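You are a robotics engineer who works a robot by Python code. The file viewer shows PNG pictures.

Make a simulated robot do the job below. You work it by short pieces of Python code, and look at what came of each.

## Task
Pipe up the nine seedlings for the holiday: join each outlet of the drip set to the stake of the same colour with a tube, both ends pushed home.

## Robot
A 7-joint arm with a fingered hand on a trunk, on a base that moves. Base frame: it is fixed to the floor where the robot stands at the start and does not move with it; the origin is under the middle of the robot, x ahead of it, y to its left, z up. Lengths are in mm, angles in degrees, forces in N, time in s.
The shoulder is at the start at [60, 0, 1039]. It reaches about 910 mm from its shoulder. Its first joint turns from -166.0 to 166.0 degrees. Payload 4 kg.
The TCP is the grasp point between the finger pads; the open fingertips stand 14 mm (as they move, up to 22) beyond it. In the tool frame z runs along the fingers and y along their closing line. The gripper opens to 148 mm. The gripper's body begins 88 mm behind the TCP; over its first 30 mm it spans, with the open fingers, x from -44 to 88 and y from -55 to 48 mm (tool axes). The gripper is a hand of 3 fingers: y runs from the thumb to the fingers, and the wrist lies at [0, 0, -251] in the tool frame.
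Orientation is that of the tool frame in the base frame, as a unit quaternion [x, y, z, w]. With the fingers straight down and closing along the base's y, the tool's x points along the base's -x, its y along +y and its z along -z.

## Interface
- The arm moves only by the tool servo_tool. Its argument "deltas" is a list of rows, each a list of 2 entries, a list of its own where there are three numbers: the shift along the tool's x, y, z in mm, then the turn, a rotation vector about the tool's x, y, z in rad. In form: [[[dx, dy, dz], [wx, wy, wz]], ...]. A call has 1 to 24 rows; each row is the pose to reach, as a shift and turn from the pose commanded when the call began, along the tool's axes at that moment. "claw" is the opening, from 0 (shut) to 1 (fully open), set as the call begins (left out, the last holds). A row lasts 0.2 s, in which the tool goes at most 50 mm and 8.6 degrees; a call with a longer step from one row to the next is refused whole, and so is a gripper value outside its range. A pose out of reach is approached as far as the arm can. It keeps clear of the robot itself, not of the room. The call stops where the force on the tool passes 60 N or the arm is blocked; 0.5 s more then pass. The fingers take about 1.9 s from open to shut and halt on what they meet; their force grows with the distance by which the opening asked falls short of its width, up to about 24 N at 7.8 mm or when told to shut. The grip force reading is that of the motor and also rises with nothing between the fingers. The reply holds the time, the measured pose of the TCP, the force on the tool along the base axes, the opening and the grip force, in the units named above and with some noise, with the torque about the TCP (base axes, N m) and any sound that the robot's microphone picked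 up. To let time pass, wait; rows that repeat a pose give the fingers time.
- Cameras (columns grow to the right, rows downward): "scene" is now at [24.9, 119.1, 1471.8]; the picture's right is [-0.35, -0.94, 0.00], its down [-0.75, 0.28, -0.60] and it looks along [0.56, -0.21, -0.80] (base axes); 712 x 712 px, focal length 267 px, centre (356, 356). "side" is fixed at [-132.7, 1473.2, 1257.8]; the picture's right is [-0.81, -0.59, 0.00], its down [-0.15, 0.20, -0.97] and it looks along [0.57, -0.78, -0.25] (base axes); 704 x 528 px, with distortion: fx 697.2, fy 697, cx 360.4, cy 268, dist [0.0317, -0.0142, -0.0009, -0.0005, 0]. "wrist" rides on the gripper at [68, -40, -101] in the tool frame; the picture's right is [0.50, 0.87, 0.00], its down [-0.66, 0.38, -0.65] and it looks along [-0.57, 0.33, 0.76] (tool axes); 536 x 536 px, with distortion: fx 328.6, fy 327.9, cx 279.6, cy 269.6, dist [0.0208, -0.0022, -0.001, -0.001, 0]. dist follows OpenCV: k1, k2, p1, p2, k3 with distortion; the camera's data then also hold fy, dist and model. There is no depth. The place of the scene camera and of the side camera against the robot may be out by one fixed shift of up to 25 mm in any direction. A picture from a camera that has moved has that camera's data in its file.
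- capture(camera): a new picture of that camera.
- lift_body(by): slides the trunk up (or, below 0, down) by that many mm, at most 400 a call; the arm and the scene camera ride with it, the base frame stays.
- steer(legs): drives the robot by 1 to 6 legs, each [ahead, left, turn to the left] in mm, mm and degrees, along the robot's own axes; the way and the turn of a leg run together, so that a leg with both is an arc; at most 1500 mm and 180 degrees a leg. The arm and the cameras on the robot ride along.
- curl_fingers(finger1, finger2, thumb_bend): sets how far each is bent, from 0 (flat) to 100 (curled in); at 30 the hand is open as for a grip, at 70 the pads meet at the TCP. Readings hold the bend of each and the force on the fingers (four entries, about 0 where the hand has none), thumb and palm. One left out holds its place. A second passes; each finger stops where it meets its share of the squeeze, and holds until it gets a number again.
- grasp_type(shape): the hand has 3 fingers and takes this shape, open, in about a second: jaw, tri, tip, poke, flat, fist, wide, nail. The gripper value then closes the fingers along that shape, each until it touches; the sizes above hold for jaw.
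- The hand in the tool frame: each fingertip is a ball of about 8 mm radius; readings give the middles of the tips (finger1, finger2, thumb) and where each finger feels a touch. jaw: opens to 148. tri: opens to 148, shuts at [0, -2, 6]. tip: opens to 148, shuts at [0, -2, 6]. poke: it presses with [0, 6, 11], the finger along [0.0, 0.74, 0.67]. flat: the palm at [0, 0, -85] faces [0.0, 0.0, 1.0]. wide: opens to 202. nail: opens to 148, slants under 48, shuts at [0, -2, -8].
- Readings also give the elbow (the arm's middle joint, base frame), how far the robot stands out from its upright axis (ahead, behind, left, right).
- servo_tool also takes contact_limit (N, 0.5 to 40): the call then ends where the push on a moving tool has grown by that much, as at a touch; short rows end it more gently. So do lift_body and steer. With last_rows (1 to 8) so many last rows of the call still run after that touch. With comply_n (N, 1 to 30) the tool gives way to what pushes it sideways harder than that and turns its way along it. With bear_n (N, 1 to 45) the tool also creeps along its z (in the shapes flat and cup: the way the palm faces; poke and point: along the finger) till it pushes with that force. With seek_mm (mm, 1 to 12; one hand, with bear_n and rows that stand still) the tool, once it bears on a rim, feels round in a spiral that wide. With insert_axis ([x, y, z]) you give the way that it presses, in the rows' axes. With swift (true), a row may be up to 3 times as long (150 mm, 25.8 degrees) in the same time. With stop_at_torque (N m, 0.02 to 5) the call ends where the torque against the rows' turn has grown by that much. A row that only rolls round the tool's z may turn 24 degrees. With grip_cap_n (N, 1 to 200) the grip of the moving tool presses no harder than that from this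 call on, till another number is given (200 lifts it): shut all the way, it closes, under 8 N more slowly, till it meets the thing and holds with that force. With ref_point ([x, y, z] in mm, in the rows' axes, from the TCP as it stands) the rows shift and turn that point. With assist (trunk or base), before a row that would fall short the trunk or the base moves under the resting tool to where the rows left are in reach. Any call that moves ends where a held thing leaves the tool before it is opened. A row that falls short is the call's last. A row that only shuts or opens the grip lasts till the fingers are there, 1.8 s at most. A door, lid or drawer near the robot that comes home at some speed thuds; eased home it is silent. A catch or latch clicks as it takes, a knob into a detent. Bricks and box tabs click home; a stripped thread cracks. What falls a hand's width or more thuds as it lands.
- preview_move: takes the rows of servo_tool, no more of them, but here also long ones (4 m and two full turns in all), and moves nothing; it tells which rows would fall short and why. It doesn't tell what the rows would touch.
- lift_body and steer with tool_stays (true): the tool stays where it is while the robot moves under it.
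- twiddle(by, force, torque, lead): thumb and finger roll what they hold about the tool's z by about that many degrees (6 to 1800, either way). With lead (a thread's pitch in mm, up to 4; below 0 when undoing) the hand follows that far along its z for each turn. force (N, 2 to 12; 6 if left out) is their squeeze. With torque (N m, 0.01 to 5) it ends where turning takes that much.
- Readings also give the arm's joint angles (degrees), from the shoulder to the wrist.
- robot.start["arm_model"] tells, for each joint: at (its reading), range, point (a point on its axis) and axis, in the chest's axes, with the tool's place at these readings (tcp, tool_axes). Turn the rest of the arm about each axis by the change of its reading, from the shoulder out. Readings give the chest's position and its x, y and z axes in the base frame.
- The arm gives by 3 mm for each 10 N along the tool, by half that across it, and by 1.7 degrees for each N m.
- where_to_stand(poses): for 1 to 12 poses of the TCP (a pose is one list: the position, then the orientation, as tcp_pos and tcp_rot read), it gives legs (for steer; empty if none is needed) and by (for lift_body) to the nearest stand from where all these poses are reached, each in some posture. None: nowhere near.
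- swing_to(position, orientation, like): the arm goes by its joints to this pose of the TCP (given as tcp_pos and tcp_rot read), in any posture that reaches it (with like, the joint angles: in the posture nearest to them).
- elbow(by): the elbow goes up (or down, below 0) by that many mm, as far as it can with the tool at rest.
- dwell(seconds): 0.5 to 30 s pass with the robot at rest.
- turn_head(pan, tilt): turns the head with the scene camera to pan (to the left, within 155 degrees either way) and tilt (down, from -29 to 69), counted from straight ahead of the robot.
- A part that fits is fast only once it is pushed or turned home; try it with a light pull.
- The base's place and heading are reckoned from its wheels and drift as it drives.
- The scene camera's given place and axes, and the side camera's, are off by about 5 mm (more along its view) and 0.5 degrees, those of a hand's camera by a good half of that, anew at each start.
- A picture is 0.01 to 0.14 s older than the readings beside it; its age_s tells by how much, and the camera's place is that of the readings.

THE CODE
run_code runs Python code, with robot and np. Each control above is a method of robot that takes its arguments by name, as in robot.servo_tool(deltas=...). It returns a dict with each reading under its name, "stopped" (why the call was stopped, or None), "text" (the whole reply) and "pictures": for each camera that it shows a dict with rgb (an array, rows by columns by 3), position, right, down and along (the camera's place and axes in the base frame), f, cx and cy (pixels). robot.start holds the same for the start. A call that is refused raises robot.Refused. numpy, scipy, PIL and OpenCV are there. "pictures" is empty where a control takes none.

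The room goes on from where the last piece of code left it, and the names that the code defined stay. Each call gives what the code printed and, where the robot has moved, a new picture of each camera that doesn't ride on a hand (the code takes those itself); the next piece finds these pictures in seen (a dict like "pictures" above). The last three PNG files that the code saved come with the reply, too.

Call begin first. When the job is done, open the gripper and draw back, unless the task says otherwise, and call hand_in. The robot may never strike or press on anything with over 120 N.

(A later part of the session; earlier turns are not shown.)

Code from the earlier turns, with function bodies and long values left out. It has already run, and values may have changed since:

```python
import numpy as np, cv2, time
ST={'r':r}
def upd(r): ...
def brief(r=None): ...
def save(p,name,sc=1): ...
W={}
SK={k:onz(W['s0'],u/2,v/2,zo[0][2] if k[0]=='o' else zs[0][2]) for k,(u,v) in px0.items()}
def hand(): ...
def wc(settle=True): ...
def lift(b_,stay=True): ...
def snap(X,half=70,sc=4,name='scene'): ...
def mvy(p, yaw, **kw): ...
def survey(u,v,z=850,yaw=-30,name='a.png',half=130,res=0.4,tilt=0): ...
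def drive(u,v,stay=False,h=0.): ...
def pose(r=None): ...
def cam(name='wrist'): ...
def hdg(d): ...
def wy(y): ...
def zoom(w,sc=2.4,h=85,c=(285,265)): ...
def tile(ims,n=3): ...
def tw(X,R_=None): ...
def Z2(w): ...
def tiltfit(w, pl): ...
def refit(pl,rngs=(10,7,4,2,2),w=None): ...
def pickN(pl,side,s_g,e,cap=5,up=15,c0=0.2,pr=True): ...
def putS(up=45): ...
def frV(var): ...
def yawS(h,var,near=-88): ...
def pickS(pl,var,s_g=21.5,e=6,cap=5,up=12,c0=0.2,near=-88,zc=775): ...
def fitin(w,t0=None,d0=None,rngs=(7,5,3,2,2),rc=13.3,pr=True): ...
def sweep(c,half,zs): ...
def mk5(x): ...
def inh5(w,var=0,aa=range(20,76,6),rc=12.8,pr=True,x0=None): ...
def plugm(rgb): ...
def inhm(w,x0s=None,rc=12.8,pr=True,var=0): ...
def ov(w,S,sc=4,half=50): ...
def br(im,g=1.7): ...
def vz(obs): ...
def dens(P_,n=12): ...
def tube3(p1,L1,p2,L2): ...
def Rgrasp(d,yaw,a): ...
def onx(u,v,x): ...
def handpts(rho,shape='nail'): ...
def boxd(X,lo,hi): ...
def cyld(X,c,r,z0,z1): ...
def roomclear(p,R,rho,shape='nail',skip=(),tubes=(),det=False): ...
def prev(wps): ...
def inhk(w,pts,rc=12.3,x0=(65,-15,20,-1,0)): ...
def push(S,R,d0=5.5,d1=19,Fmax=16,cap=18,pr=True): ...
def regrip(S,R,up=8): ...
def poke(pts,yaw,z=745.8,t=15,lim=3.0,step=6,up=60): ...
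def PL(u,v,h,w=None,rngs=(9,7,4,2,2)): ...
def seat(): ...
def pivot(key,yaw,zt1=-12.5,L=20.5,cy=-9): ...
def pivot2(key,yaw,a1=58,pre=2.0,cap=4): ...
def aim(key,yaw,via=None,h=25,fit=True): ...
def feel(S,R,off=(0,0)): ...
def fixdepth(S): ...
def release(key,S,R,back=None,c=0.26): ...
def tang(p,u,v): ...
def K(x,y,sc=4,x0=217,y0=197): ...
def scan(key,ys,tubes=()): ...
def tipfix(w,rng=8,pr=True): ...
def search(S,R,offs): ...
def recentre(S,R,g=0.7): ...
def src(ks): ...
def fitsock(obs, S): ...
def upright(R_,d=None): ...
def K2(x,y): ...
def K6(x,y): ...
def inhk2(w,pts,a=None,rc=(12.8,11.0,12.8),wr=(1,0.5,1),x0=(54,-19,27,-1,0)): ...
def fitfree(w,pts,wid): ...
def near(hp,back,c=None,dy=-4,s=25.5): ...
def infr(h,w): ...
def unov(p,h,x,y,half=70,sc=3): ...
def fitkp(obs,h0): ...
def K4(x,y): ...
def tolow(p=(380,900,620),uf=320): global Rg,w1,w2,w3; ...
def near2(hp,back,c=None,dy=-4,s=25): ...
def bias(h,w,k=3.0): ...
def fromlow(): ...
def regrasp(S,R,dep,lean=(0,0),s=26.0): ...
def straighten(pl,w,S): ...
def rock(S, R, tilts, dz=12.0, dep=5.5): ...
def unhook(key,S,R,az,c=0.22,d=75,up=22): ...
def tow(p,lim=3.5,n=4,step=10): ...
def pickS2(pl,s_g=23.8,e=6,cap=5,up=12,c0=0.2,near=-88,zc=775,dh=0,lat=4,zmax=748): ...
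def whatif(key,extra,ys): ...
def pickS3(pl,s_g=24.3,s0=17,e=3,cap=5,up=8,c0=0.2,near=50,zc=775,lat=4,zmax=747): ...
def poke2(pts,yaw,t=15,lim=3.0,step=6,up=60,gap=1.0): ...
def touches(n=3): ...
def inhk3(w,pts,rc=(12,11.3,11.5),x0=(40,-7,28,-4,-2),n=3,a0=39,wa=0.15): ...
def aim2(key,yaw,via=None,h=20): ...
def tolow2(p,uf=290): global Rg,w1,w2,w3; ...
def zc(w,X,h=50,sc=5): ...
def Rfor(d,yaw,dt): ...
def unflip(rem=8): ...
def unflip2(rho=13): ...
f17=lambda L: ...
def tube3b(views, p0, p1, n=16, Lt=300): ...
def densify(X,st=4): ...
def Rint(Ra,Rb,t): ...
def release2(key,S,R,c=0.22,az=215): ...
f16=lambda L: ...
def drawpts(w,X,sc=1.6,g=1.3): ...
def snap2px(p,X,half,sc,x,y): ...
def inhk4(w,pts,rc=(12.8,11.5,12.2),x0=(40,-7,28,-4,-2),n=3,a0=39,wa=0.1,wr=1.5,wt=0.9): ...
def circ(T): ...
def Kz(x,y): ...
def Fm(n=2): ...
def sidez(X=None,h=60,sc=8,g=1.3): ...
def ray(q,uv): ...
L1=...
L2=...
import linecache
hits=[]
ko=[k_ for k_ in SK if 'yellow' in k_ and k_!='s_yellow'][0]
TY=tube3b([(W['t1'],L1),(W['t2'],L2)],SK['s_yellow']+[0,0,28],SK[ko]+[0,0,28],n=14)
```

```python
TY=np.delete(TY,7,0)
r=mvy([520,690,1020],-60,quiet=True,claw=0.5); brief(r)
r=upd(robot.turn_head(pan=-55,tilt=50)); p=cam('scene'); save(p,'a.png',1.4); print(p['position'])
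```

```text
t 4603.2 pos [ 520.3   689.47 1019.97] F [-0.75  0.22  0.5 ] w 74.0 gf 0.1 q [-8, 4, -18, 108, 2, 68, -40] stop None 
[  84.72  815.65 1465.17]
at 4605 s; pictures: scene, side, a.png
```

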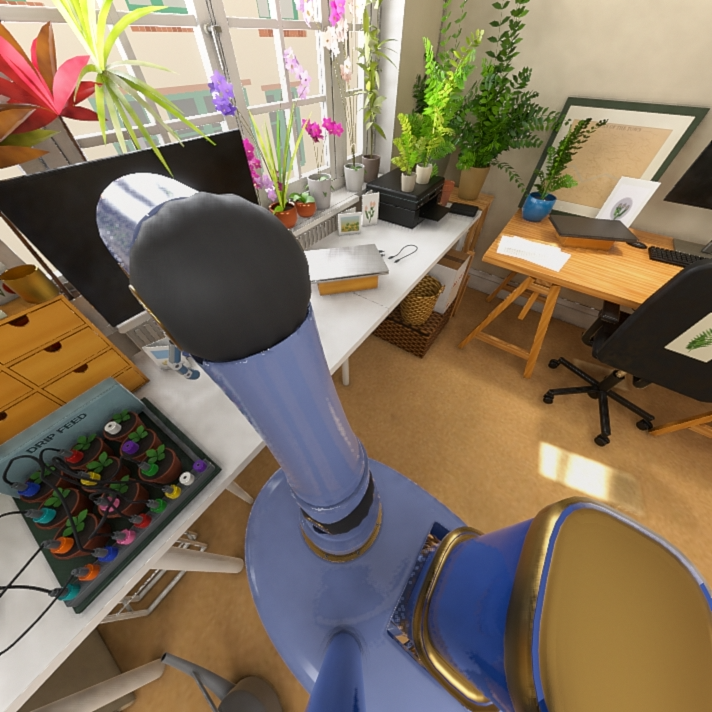

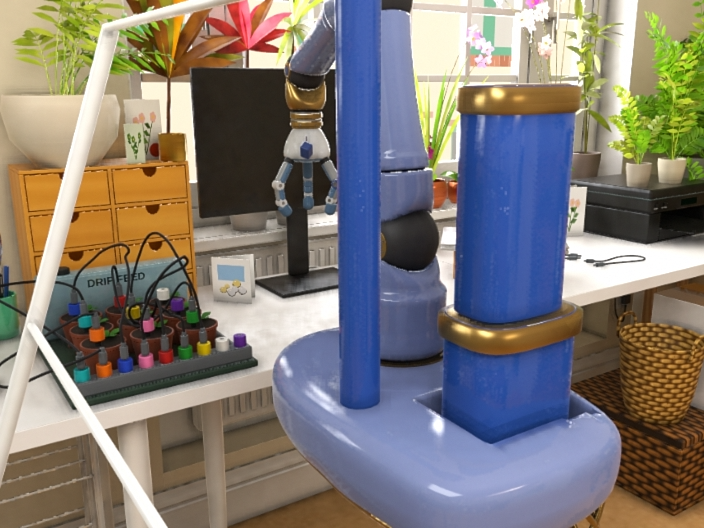

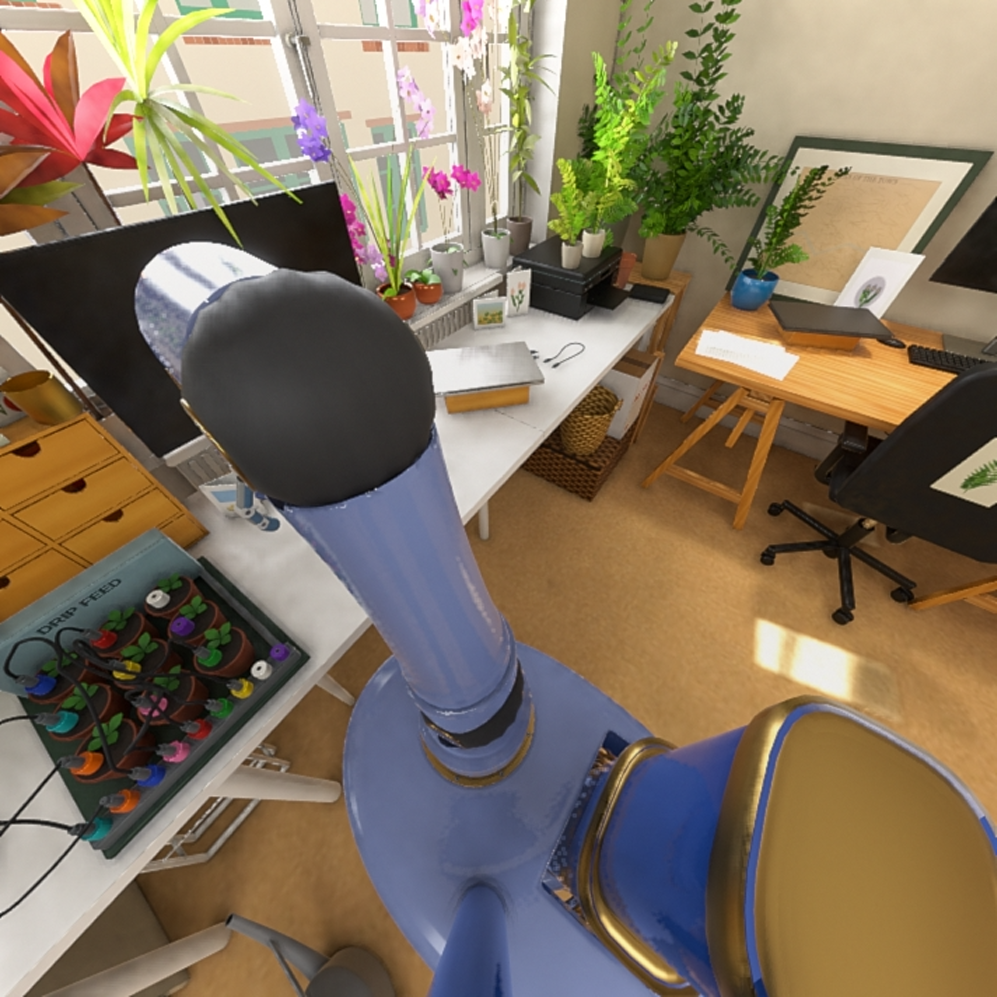

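```python
def flo(p,x,y,z=0.,sc=1.4):
    o_,d_=ray(p,(x+.5)/sc-.5,(y+.5)/sc-.5); return (o_+d_*(z-o_[2])/d_[2]).round(0)
for nm,xy,z in [('trestleA',(647,485),0),('trestleB',(737,525),0),('w1',(775,512),0),('w2',(767,562),0),('w3',(843,620),0),('w4',(903,600),0),('trunk',(590,500),0),('leg',(485,539),0),('desk2 corner',(677,360),736),('chair seat',(830,492),480),('apex',(583,345),739),('plug',(548,361),742)]:
    print(nm,flo(p,*xy,z))
```

```text
trestleA [ 202. -715.    0.]
trestleB [-249. -714.    0.]
w1 [-385. -906.    0.]
w2 [-408. -576.   -0.]
w3 [-710. -463.    0.]
w4 [-908. -706.    0.]
trunk [ 402. -449.    0.]
leg [699.  50.   0.]
desk2 corner [ 279. -610.  736.]
chair seat [-372. -549.  480.]
apex [ 612. -504.  739.]
plug [ 661. -320.  742.]
at 4605 s; pictures: none, as the robot has not moved
```

```python
upd(robot.turn_head(pan=0,tilt=55))
r=drive(60,-150); print(pose()[0])
survey(640,-390,z=960,yaw=-30,half=190,res=0.45); save(W['a'],'b.png',1.5); brief(ST['r'])
```

```text
base (array([  63.94, -138.51]), -1.3372106324394473) None
[ 493.01 -199.05 1020.37]
t 4615.7 pos [ 537.56 -390.31  956.67] F [0.08 0.8  0.5 ] w 117.1 gf 0.2 q [16, 26, -19, 90, 9, 65, -99] stop None
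at 4616 s; pictures: scene, side, a.png, b.png
```

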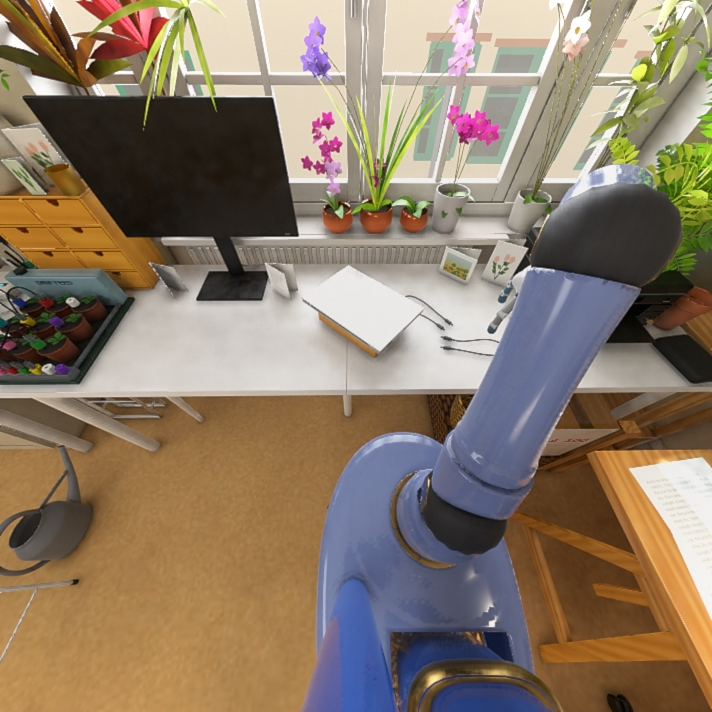

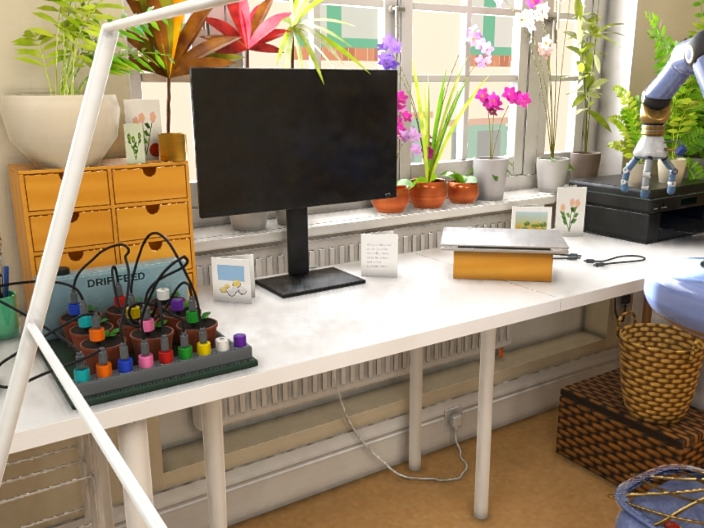

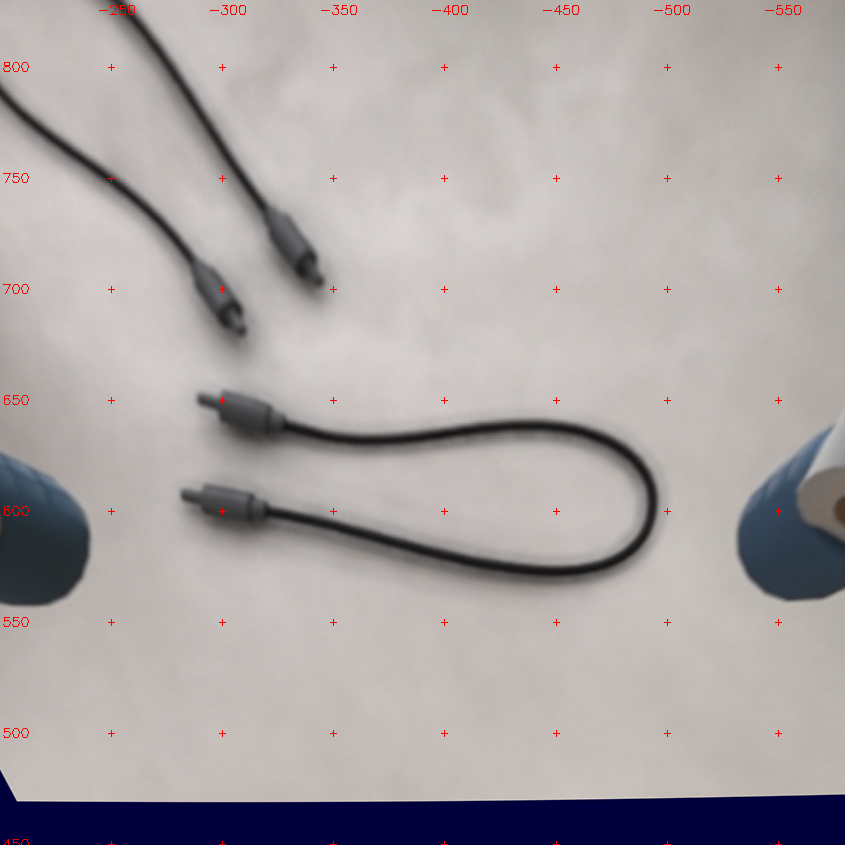

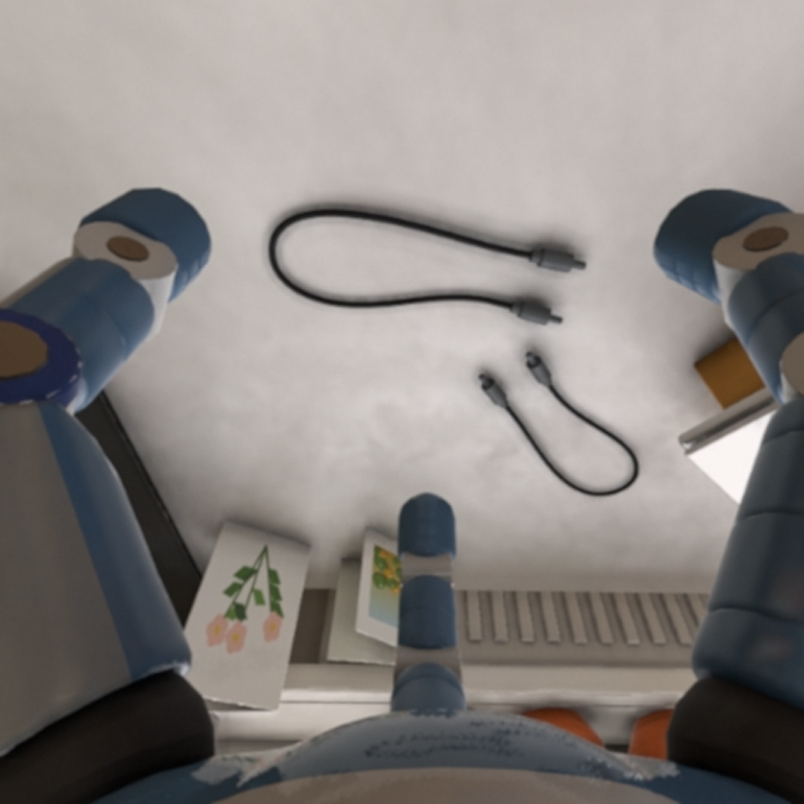

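```python
survey(645,-310,z=850,yaw=-100,half=90,res=0.25); save(W['a'],'b.png',1.3); brief(ST['r'])
pl=PL(651,-289,76)
```

```text
t 4619.7 pos [ 628.03 -262.75  849.17] F [-1.01 -1.43  1.5 ] w 118.8 gf 0.2 q [-7, 42, -29, 88, 24, 56, -20] stop None 
plug [ 649.94 -291.51  742.4 ] 71.8 (0.22, [71])
at 4620 s; pictures: scene, side, a.png, b.png
```

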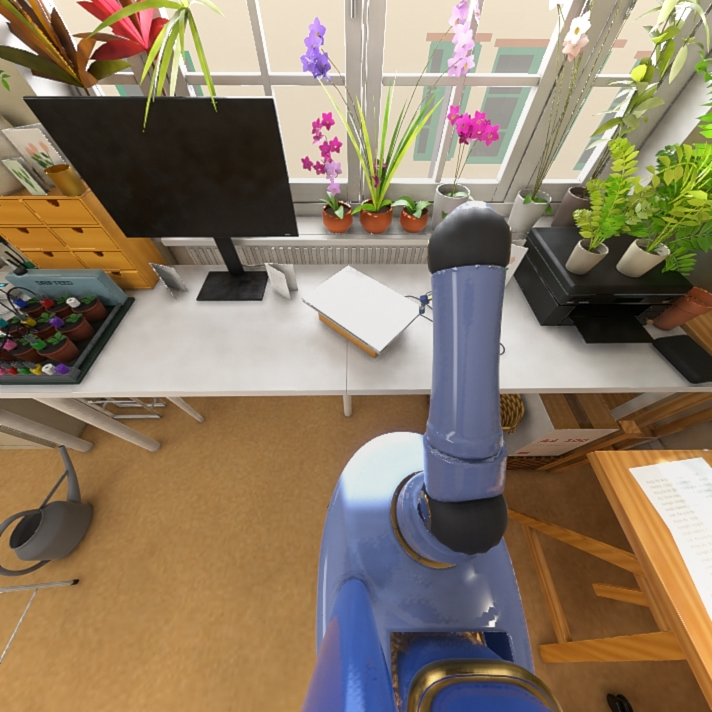

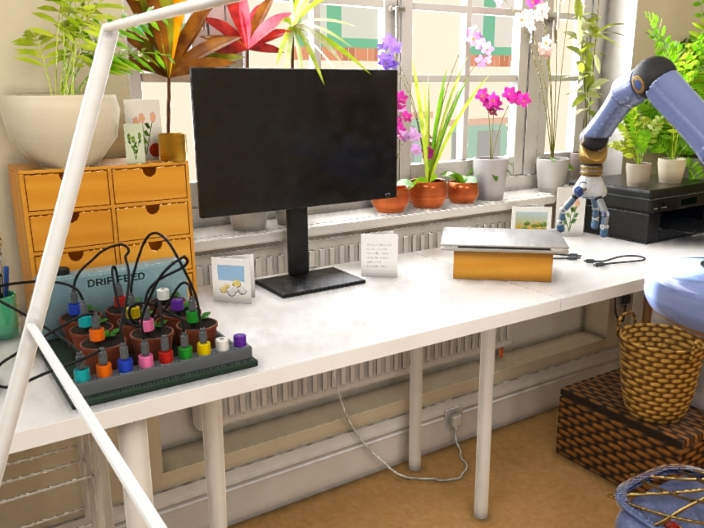

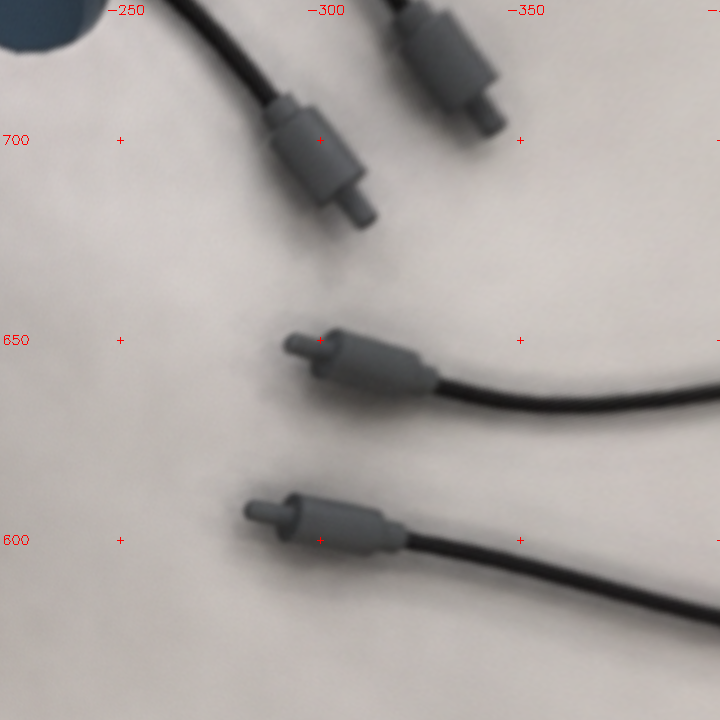

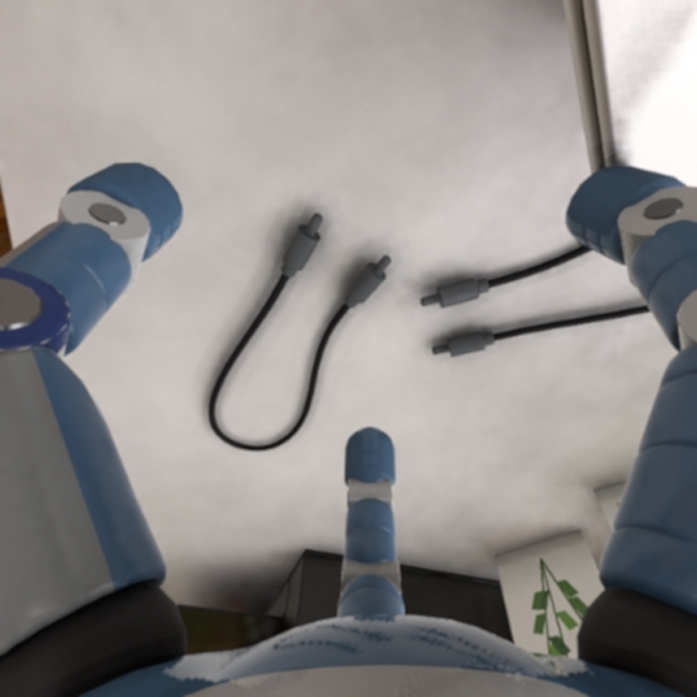

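```python
print(flo(W['a'],575,5,835,1.3),flo(W['a'],603,165,835,1.3))
r=mvy([615,-300,870],-100,quiet=True,claw=0.5)
import types
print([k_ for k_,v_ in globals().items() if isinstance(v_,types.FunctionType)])
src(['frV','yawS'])
ks=sorted([k_ for k_ in linecache.cache if str(k_).startswith('code')],key=lambda s:int(s[4:]))
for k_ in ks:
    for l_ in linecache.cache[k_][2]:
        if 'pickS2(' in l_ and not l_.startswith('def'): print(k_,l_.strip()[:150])
```

```text
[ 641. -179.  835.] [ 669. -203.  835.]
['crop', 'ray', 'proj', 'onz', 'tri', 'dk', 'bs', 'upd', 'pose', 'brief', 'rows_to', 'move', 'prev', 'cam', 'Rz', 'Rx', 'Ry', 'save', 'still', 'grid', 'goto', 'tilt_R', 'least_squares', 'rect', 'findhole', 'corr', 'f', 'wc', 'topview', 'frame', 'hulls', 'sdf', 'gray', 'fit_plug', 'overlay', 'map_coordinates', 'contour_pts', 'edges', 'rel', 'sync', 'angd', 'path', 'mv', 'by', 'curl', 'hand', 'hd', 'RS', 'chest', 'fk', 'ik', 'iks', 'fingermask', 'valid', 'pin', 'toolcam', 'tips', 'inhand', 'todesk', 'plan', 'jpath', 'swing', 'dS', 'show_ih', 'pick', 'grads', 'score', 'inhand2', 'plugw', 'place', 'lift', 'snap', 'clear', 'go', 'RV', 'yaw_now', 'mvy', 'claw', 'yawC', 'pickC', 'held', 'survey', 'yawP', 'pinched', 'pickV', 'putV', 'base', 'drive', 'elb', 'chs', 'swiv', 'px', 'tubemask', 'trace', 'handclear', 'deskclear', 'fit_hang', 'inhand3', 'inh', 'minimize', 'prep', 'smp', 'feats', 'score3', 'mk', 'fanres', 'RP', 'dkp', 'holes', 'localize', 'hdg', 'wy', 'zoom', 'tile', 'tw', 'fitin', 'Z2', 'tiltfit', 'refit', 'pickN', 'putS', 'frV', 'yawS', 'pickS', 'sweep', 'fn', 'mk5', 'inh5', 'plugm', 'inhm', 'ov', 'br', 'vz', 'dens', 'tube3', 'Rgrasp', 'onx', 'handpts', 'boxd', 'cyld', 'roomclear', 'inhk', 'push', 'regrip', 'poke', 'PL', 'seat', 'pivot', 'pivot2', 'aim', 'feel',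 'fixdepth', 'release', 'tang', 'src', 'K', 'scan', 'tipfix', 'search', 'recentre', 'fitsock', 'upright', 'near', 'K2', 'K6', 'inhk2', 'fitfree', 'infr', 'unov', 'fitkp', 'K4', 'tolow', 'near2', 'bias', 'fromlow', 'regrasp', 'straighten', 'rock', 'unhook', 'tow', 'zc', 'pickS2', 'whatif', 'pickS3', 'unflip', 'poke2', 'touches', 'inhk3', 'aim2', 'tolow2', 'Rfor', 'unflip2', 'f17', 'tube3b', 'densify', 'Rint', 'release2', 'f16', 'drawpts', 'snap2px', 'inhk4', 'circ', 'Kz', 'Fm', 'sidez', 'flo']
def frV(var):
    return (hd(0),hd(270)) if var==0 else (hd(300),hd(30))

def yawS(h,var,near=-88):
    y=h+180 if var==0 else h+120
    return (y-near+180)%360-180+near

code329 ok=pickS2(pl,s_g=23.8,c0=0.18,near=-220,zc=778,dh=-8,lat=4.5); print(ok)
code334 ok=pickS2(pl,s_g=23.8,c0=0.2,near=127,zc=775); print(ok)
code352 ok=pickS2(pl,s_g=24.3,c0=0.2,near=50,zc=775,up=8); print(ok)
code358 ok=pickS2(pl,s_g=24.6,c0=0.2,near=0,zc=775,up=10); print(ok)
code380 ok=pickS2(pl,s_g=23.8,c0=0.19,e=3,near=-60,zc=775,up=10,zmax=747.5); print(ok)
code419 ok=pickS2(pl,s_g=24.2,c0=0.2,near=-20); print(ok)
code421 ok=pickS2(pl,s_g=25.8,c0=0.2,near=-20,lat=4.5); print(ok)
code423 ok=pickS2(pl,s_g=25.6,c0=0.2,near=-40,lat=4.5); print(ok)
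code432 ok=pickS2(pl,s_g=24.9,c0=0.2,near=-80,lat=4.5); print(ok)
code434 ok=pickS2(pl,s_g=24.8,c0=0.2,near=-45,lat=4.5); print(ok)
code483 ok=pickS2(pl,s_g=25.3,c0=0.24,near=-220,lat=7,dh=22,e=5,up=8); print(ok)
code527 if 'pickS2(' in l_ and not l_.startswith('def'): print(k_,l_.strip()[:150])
at 4621 s; pictures: scene, side
```

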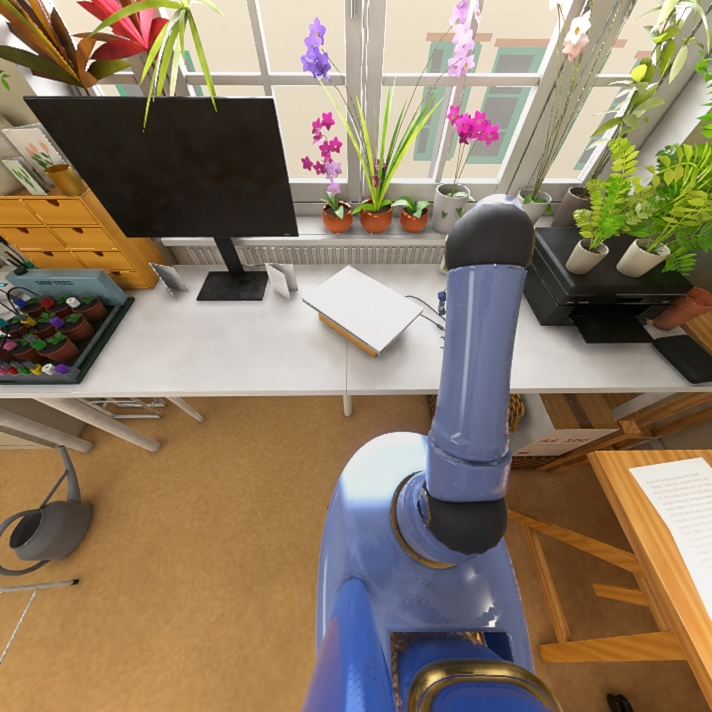

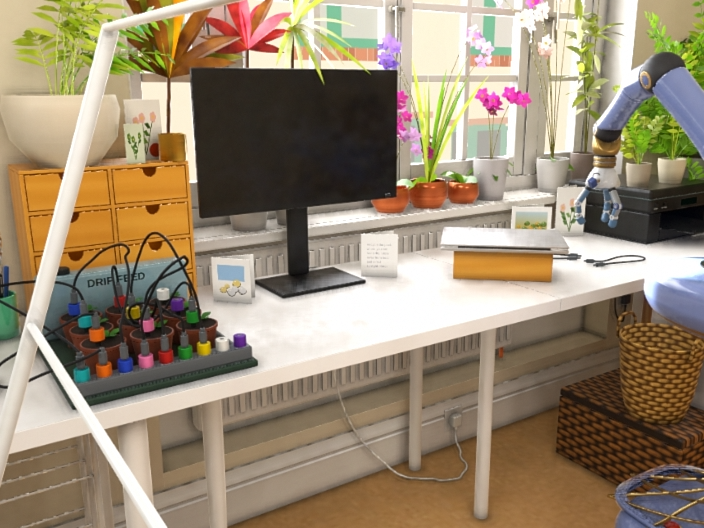

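```python
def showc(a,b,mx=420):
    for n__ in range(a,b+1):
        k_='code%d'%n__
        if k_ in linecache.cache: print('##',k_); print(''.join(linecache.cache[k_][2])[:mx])
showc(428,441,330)
```

```text
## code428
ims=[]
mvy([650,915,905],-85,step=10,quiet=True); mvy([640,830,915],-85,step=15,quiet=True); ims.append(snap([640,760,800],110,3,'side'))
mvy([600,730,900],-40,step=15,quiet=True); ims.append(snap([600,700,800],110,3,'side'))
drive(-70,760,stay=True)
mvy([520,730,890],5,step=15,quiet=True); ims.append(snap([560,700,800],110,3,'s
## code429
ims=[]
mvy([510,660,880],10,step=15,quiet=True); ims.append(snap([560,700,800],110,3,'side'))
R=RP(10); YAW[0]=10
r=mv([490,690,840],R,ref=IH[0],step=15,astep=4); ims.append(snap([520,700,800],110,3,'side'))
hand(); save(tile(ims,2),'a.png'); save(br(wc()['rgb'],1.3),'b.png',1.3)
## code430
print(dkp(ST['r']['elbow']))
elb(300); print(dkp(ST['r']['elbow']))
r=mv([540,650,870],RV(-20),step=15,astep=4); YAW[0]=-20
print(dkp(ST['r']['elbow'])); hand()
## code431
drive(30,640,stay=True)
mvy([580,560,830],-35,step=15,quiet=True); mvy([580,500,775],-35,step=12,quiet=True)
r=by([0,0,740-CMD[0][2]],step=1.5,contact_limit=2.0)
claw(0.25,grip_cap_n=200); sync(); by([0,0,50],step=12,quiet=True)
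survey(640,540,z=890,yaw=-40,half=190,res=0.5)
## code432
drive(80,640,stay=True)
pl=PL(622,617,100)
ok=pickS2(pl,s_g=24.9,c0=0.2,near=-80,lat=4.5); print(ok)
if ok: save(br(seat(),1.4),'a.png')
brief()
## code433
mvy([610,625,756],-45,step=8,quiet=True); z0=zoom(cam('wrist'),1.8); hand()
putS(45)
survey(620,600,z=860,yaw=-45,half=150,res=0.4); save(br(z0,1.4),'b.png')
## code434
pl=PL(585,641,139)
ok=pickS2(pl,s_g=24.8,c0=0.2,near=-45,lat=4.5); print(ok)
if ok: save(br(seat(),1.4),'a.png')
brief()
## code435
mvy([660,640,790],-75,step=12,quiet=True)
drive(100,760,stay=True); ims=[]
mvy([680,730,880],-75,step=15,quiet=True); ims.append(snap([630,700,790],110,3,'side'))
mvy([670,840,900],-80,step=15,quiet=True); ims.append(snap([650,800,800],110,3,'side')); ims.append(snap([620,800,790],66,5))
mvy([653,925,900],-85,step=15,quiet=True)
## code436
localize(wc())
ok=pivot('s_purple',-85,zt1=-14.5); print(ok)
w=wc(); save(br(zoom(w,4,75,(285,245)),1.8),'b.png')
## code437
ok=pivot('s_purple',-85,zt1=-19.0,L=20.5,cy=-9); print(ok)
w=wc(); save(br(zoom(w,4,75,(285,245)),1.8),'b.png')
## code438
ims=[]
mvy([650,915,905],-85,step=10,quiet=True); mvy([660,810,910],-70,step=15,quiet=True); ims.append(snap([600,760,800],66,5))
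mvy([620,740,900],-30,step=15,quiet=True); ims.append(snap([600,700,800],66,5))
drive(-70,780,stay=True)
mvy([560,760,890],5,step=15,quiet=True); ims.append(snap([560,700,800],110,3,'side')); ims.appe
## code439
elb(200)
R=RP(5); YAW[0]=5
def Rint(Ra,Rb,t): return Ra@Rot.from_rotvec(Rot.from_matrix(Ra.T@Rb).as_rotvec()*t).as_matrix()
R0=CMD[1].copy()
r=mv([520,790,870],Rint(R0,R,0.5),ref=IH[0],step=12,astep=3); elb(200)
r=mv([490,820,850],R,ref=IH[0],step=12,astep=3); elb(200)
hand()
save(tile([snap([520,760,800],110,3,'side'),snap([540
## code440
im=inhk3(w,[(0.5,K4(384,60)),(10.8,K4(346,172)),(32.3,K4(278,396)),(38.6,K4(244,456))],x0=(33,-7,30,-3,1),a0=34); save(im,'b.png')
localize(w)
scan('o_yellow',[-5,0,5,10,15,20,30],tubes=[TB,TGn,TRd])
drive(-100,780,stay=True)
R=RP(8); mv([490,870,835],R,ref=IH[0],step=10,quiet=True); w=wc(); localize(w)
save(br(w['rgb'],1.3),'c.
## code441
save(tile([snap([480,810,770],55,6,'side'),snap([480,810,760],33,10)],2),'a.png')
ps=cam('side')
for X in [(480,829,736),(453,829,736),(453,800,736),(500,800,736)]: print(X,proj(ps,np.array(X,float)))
at 4621 s; pictures: none, as the robot has not moved
```

```python
pl=PL(608,-281,79)
ok=pickS2(pl,s_g=24.9,c0=0.2,near=-100,lat=4.5); print(ok)
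if ok: save(br(seat(),1.4),'a.png')
brief()
```

```text
plug [ 607.79 -281.65  742.4 ] 78.9 (0.19, [78])
refit [-0.44 -0.2   0.  ] 78.5 (0.21, [103])
t 4628.8 pos [ 606.93 -305.91  736.77] F [-0.07  0.41  1.6 ] w 29.1 gf 0.1 q [7, 52, -21, 90, 32, 45, -33] stop stopped in row 15: the force on the tool changed by as much as was asked; the commanded pose now lies on the row's line, as far along as the tool got 
z1 744.724837017242
  tips [[19.2, 10.8, -8.3], [-19.9, 11.2, -9.3], [-0.1, -22.6, -8.0]] ff [0.0, 1.4, 0.1, 0.0, 0.0, 0.0] gf 0.1 touch [None, [-19.7, 11.6, -0.1], None] F [-0.07  0.41  1.6 ]
  tips [[11.2, 8.1, -9.1], [-10.0, 7.0, -9.1], [0.3, -16.0, -8.2]] ff [3.3, 3.2, 0.1, 0.0, 5.9, 0.0] gf 4.8 touch [[9.6, 1.1, -4.3], [-8.0, 1.1, -8.7], [-0.2, -9.4, -8.4]] F [ 0.04 -0.09  0.2 ]
True
  tips [[7.0, 7.8, -10.0], [-8.5, 7.2, -10.4], [0.3, -15.3, -7.3]] ff [6.1, 6.7, 0.0, 0.0, 10.1, 0.0] gf 8.1 touch [[5.4, 1.7, -6.1], [-6.4, 2.8, -8.5], [0.3, -10.3, -8.3]] F [-0.71  0.12 -0.4 ]
t 4635.4 pos [ 605.82 -304.87  750.67] F [-0.71  0.12 -0.4 ] w 10.3 gf 8.1 q [6, 51, -21, 90, 31, 46, -33] stop None
at 4635 s; pictures: scene, side, p.png, a.png
```

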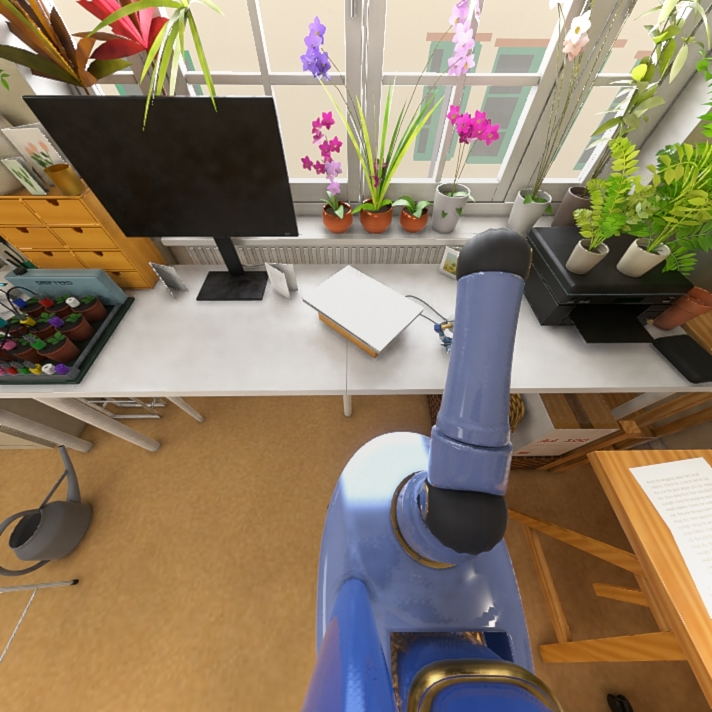

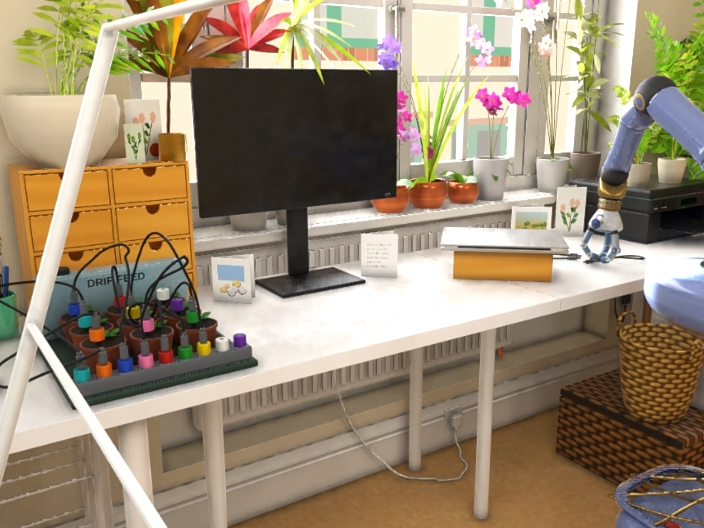

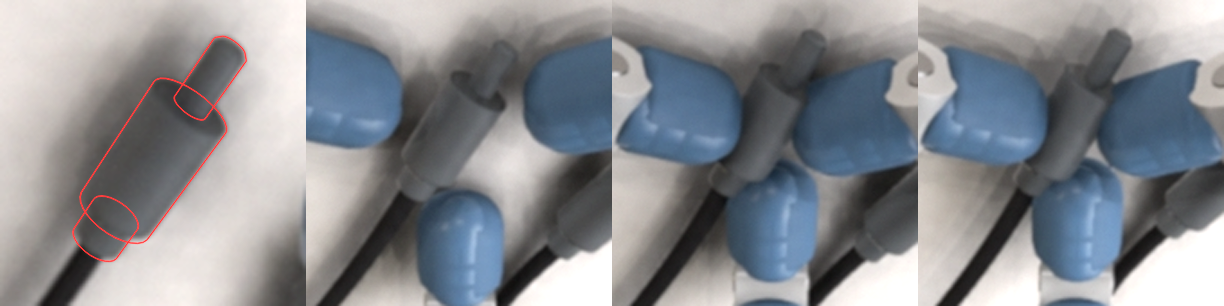

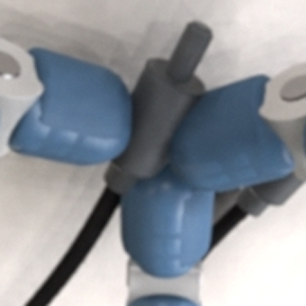

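```python
ims=[]
r=mvy([600,-345,850],-100,step=10,quiet=True); ims.append(snap([600,-380,830],60,5,'side'))
r=mvy([600,-380,980],-100,step=10,quiet=True); ims.append(snap([600,-380,860],60,5,'side')); hand()
save(tile(ims,2),'a.png'); save(br(wc()['rgb'],1.3),'b.png',1.3)
```

```text
tips [[7.0, 7.8, -10.0], [-8.5, 7.2, -10.4], [0.3, -15.3, -7.3]] ff [6.5, 6.3, 0.1, 0.0, 10.0, 0.1] gf 7.7 touch [[5.7, 2.9, -6.1], [-4.9, 3.1, -7.6], [0.0, -10.0, -7.8]] F [-0.61  0.39 -0.1 ]
at 4644 s; pictures: scene, side, a.png, b.png
```

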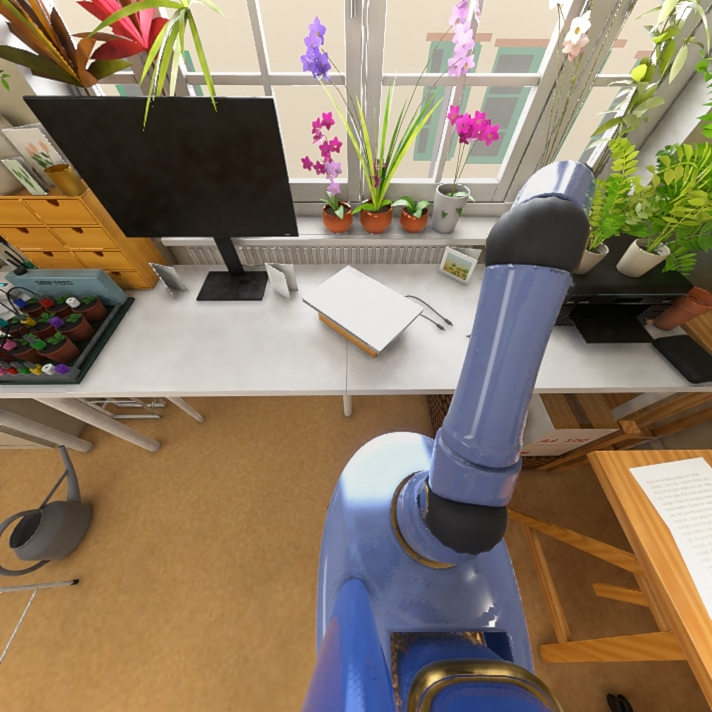

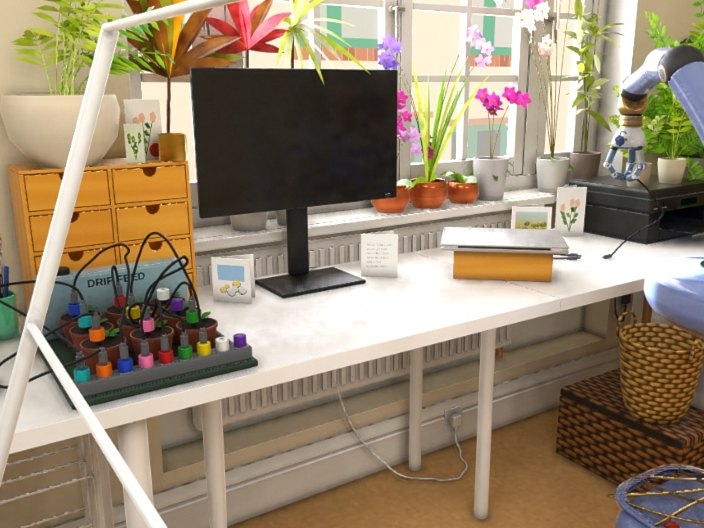

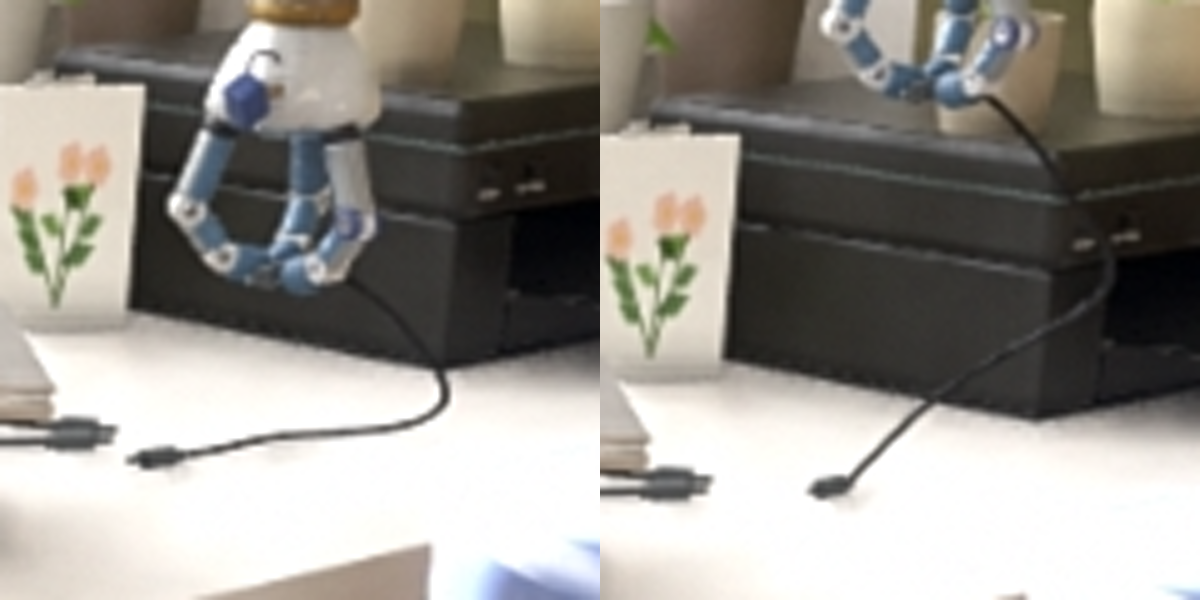

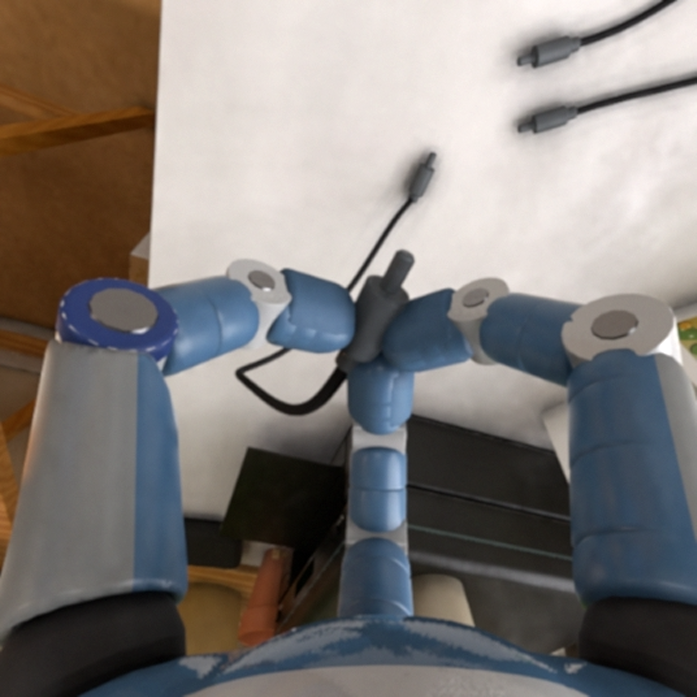

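```python
ims=[]
r=mvy([590,-360,1110],-100,step=12,quiet=True); ims.append(snap([600,-380,900],110,3,'side'))
r=mvy([580,-330,1215],-100,step=12,quiet=True); upd(robot.dwell(seconds=1.5)); ims.append(snap([600,-380,950],110,3,'side')); hand(); brief()
save(tile(ims,2),'a.png'); save(br(wc()['rgb'],1.3),'b.png',1.3)
```

```text
OFF [  1.93  -4.5  -11.53] 0.11887202348027331 head pan, tilt: [0.0, 55.0]
t 4653.0 pos [ 581.93 -334.5  1203.47] F [-0.49 -0.87  0.3 ] w 10.3 gf 8.4 q [22, 35, -1, 30, 0, 115, -13] stop off 
['out of reach, approached as far as the arm can: row 10 (row 10: joint 6 at its end (1 is at the shoulder); short by 10.0 mm and 0.0 degrees)']
  tips [[7.0, 7.8, -10.0], [-8.5, 7.2, -10.4], [0.3, -15.3, -7.3]] ff [6.9, 6.3, 0.0, 0.0, 9.8, 0.0] gf 8.3 touch [[5.3, 3.2, -6.3], [-4.6, 2.8, -7.0], [0.1, -9.8, -8.1]] F [-0.65  0.48 -1.  ]
t 4654.9 pos [ 582.01 -333.92 1203.57] F [-0.65  0.48 -1.  ] w 10.3 gf 8.3 q [22, 35, -1, 30, 0, 115, -13] stop None
at 4655 s; pictures: scene, side, a.png, b.png
```

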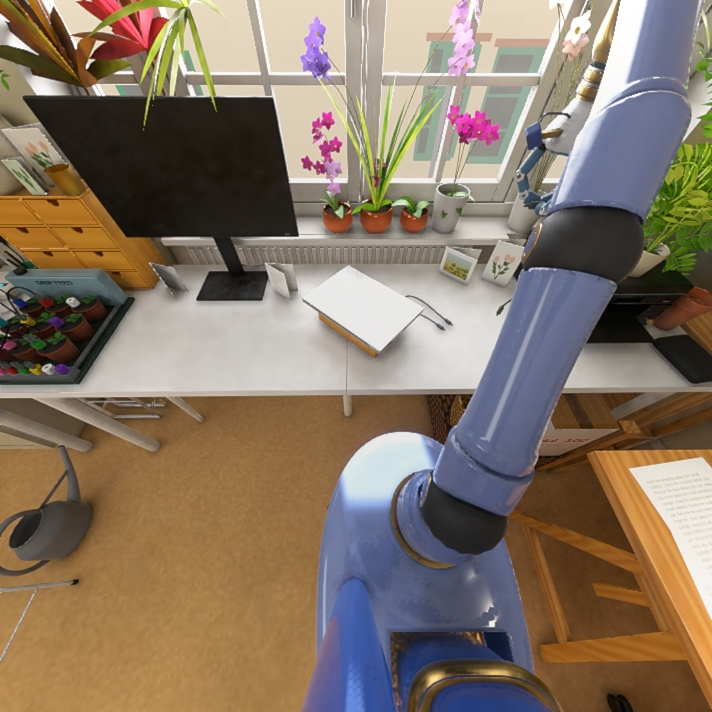

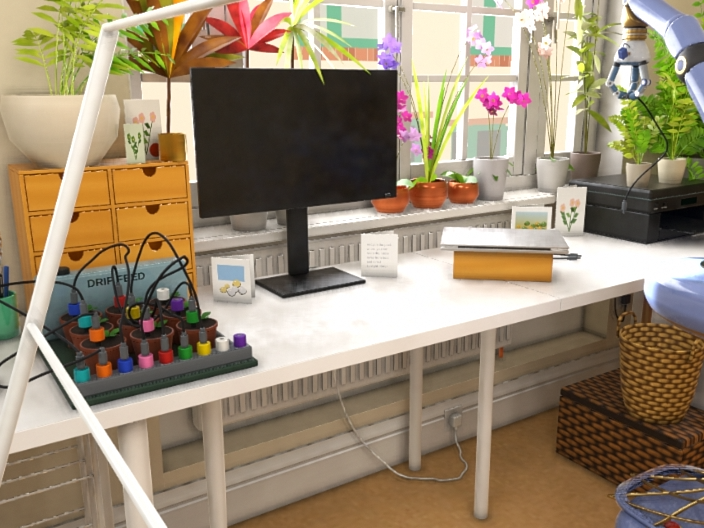

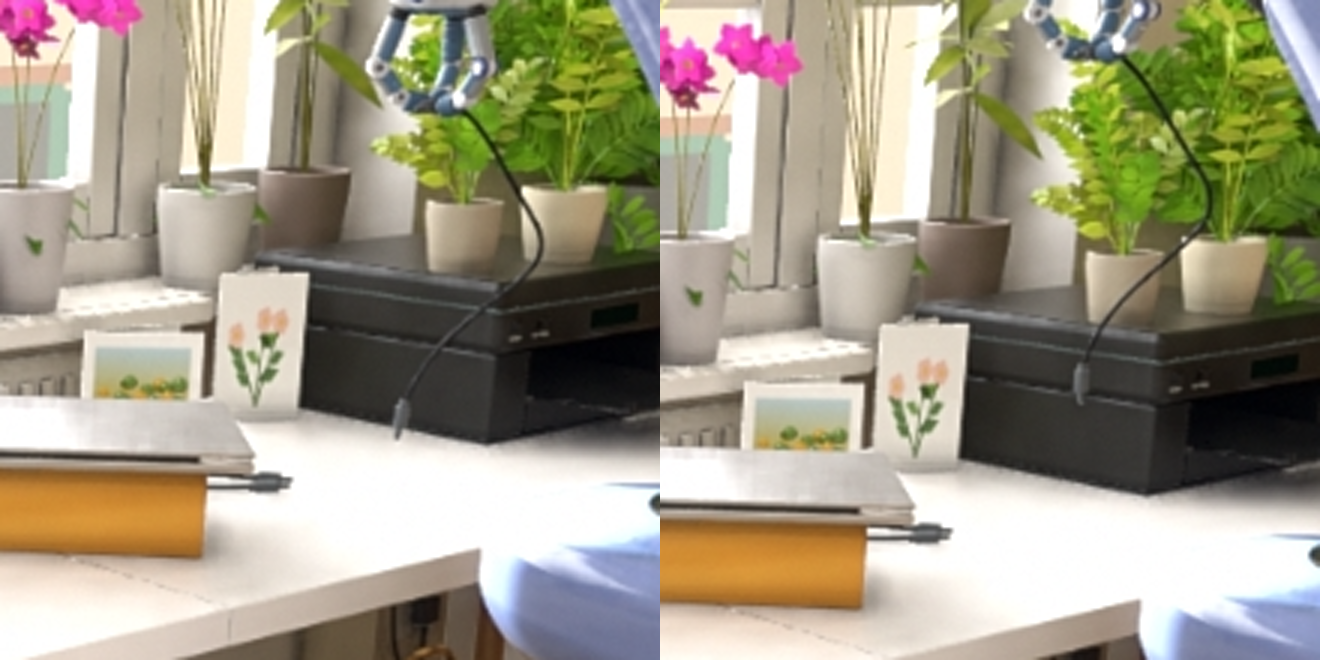

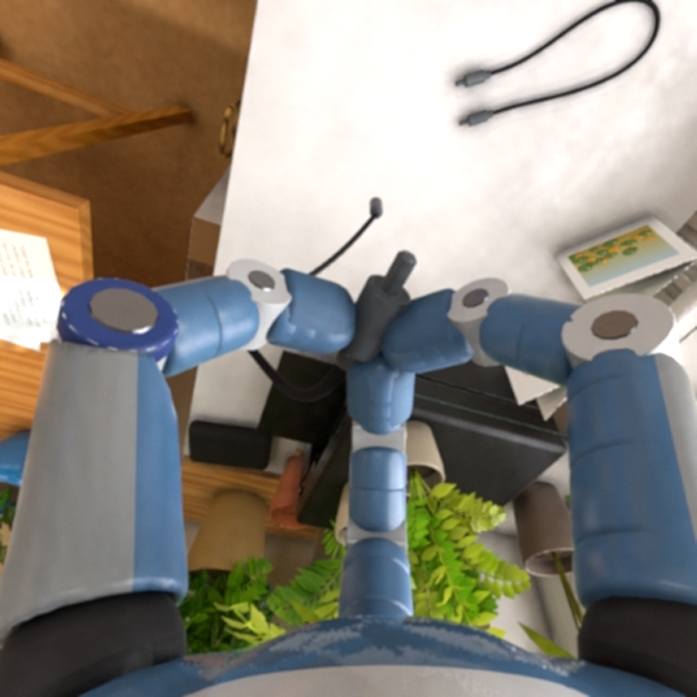

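```python
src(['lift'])
r=lift(45); print(pose()[0]); 
r=drive(80,640); hand(); print(pose()[0])
upd(robot.dwell(seconds=2)); save(snap(pose()[0]-[0,0,200],150,3,'side'),'a.png'); save(br(wc()['rgb'],1.3),'b.png',1.3)
```

```text
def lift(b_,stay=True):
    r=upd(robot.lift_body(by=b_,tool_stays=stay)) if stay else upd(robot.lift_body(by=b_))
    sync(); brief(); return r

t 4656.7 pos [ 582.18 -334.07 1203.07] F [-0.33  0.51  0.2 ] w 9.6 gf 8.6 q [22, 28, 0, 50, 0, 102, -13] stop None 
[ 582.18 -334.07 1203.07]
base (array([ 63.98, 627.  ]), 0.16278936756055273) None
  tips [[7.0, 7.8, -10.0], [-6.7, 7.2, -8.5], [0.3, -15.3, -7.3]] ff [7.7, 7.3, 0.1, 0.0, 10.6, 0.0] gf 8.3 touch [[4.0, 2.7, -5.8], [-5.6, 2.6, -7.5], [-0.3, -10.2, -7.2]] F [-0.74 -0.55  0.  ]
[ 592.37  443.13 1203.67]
at 4667 s; pictures: scene, side, a.png, b.png
```

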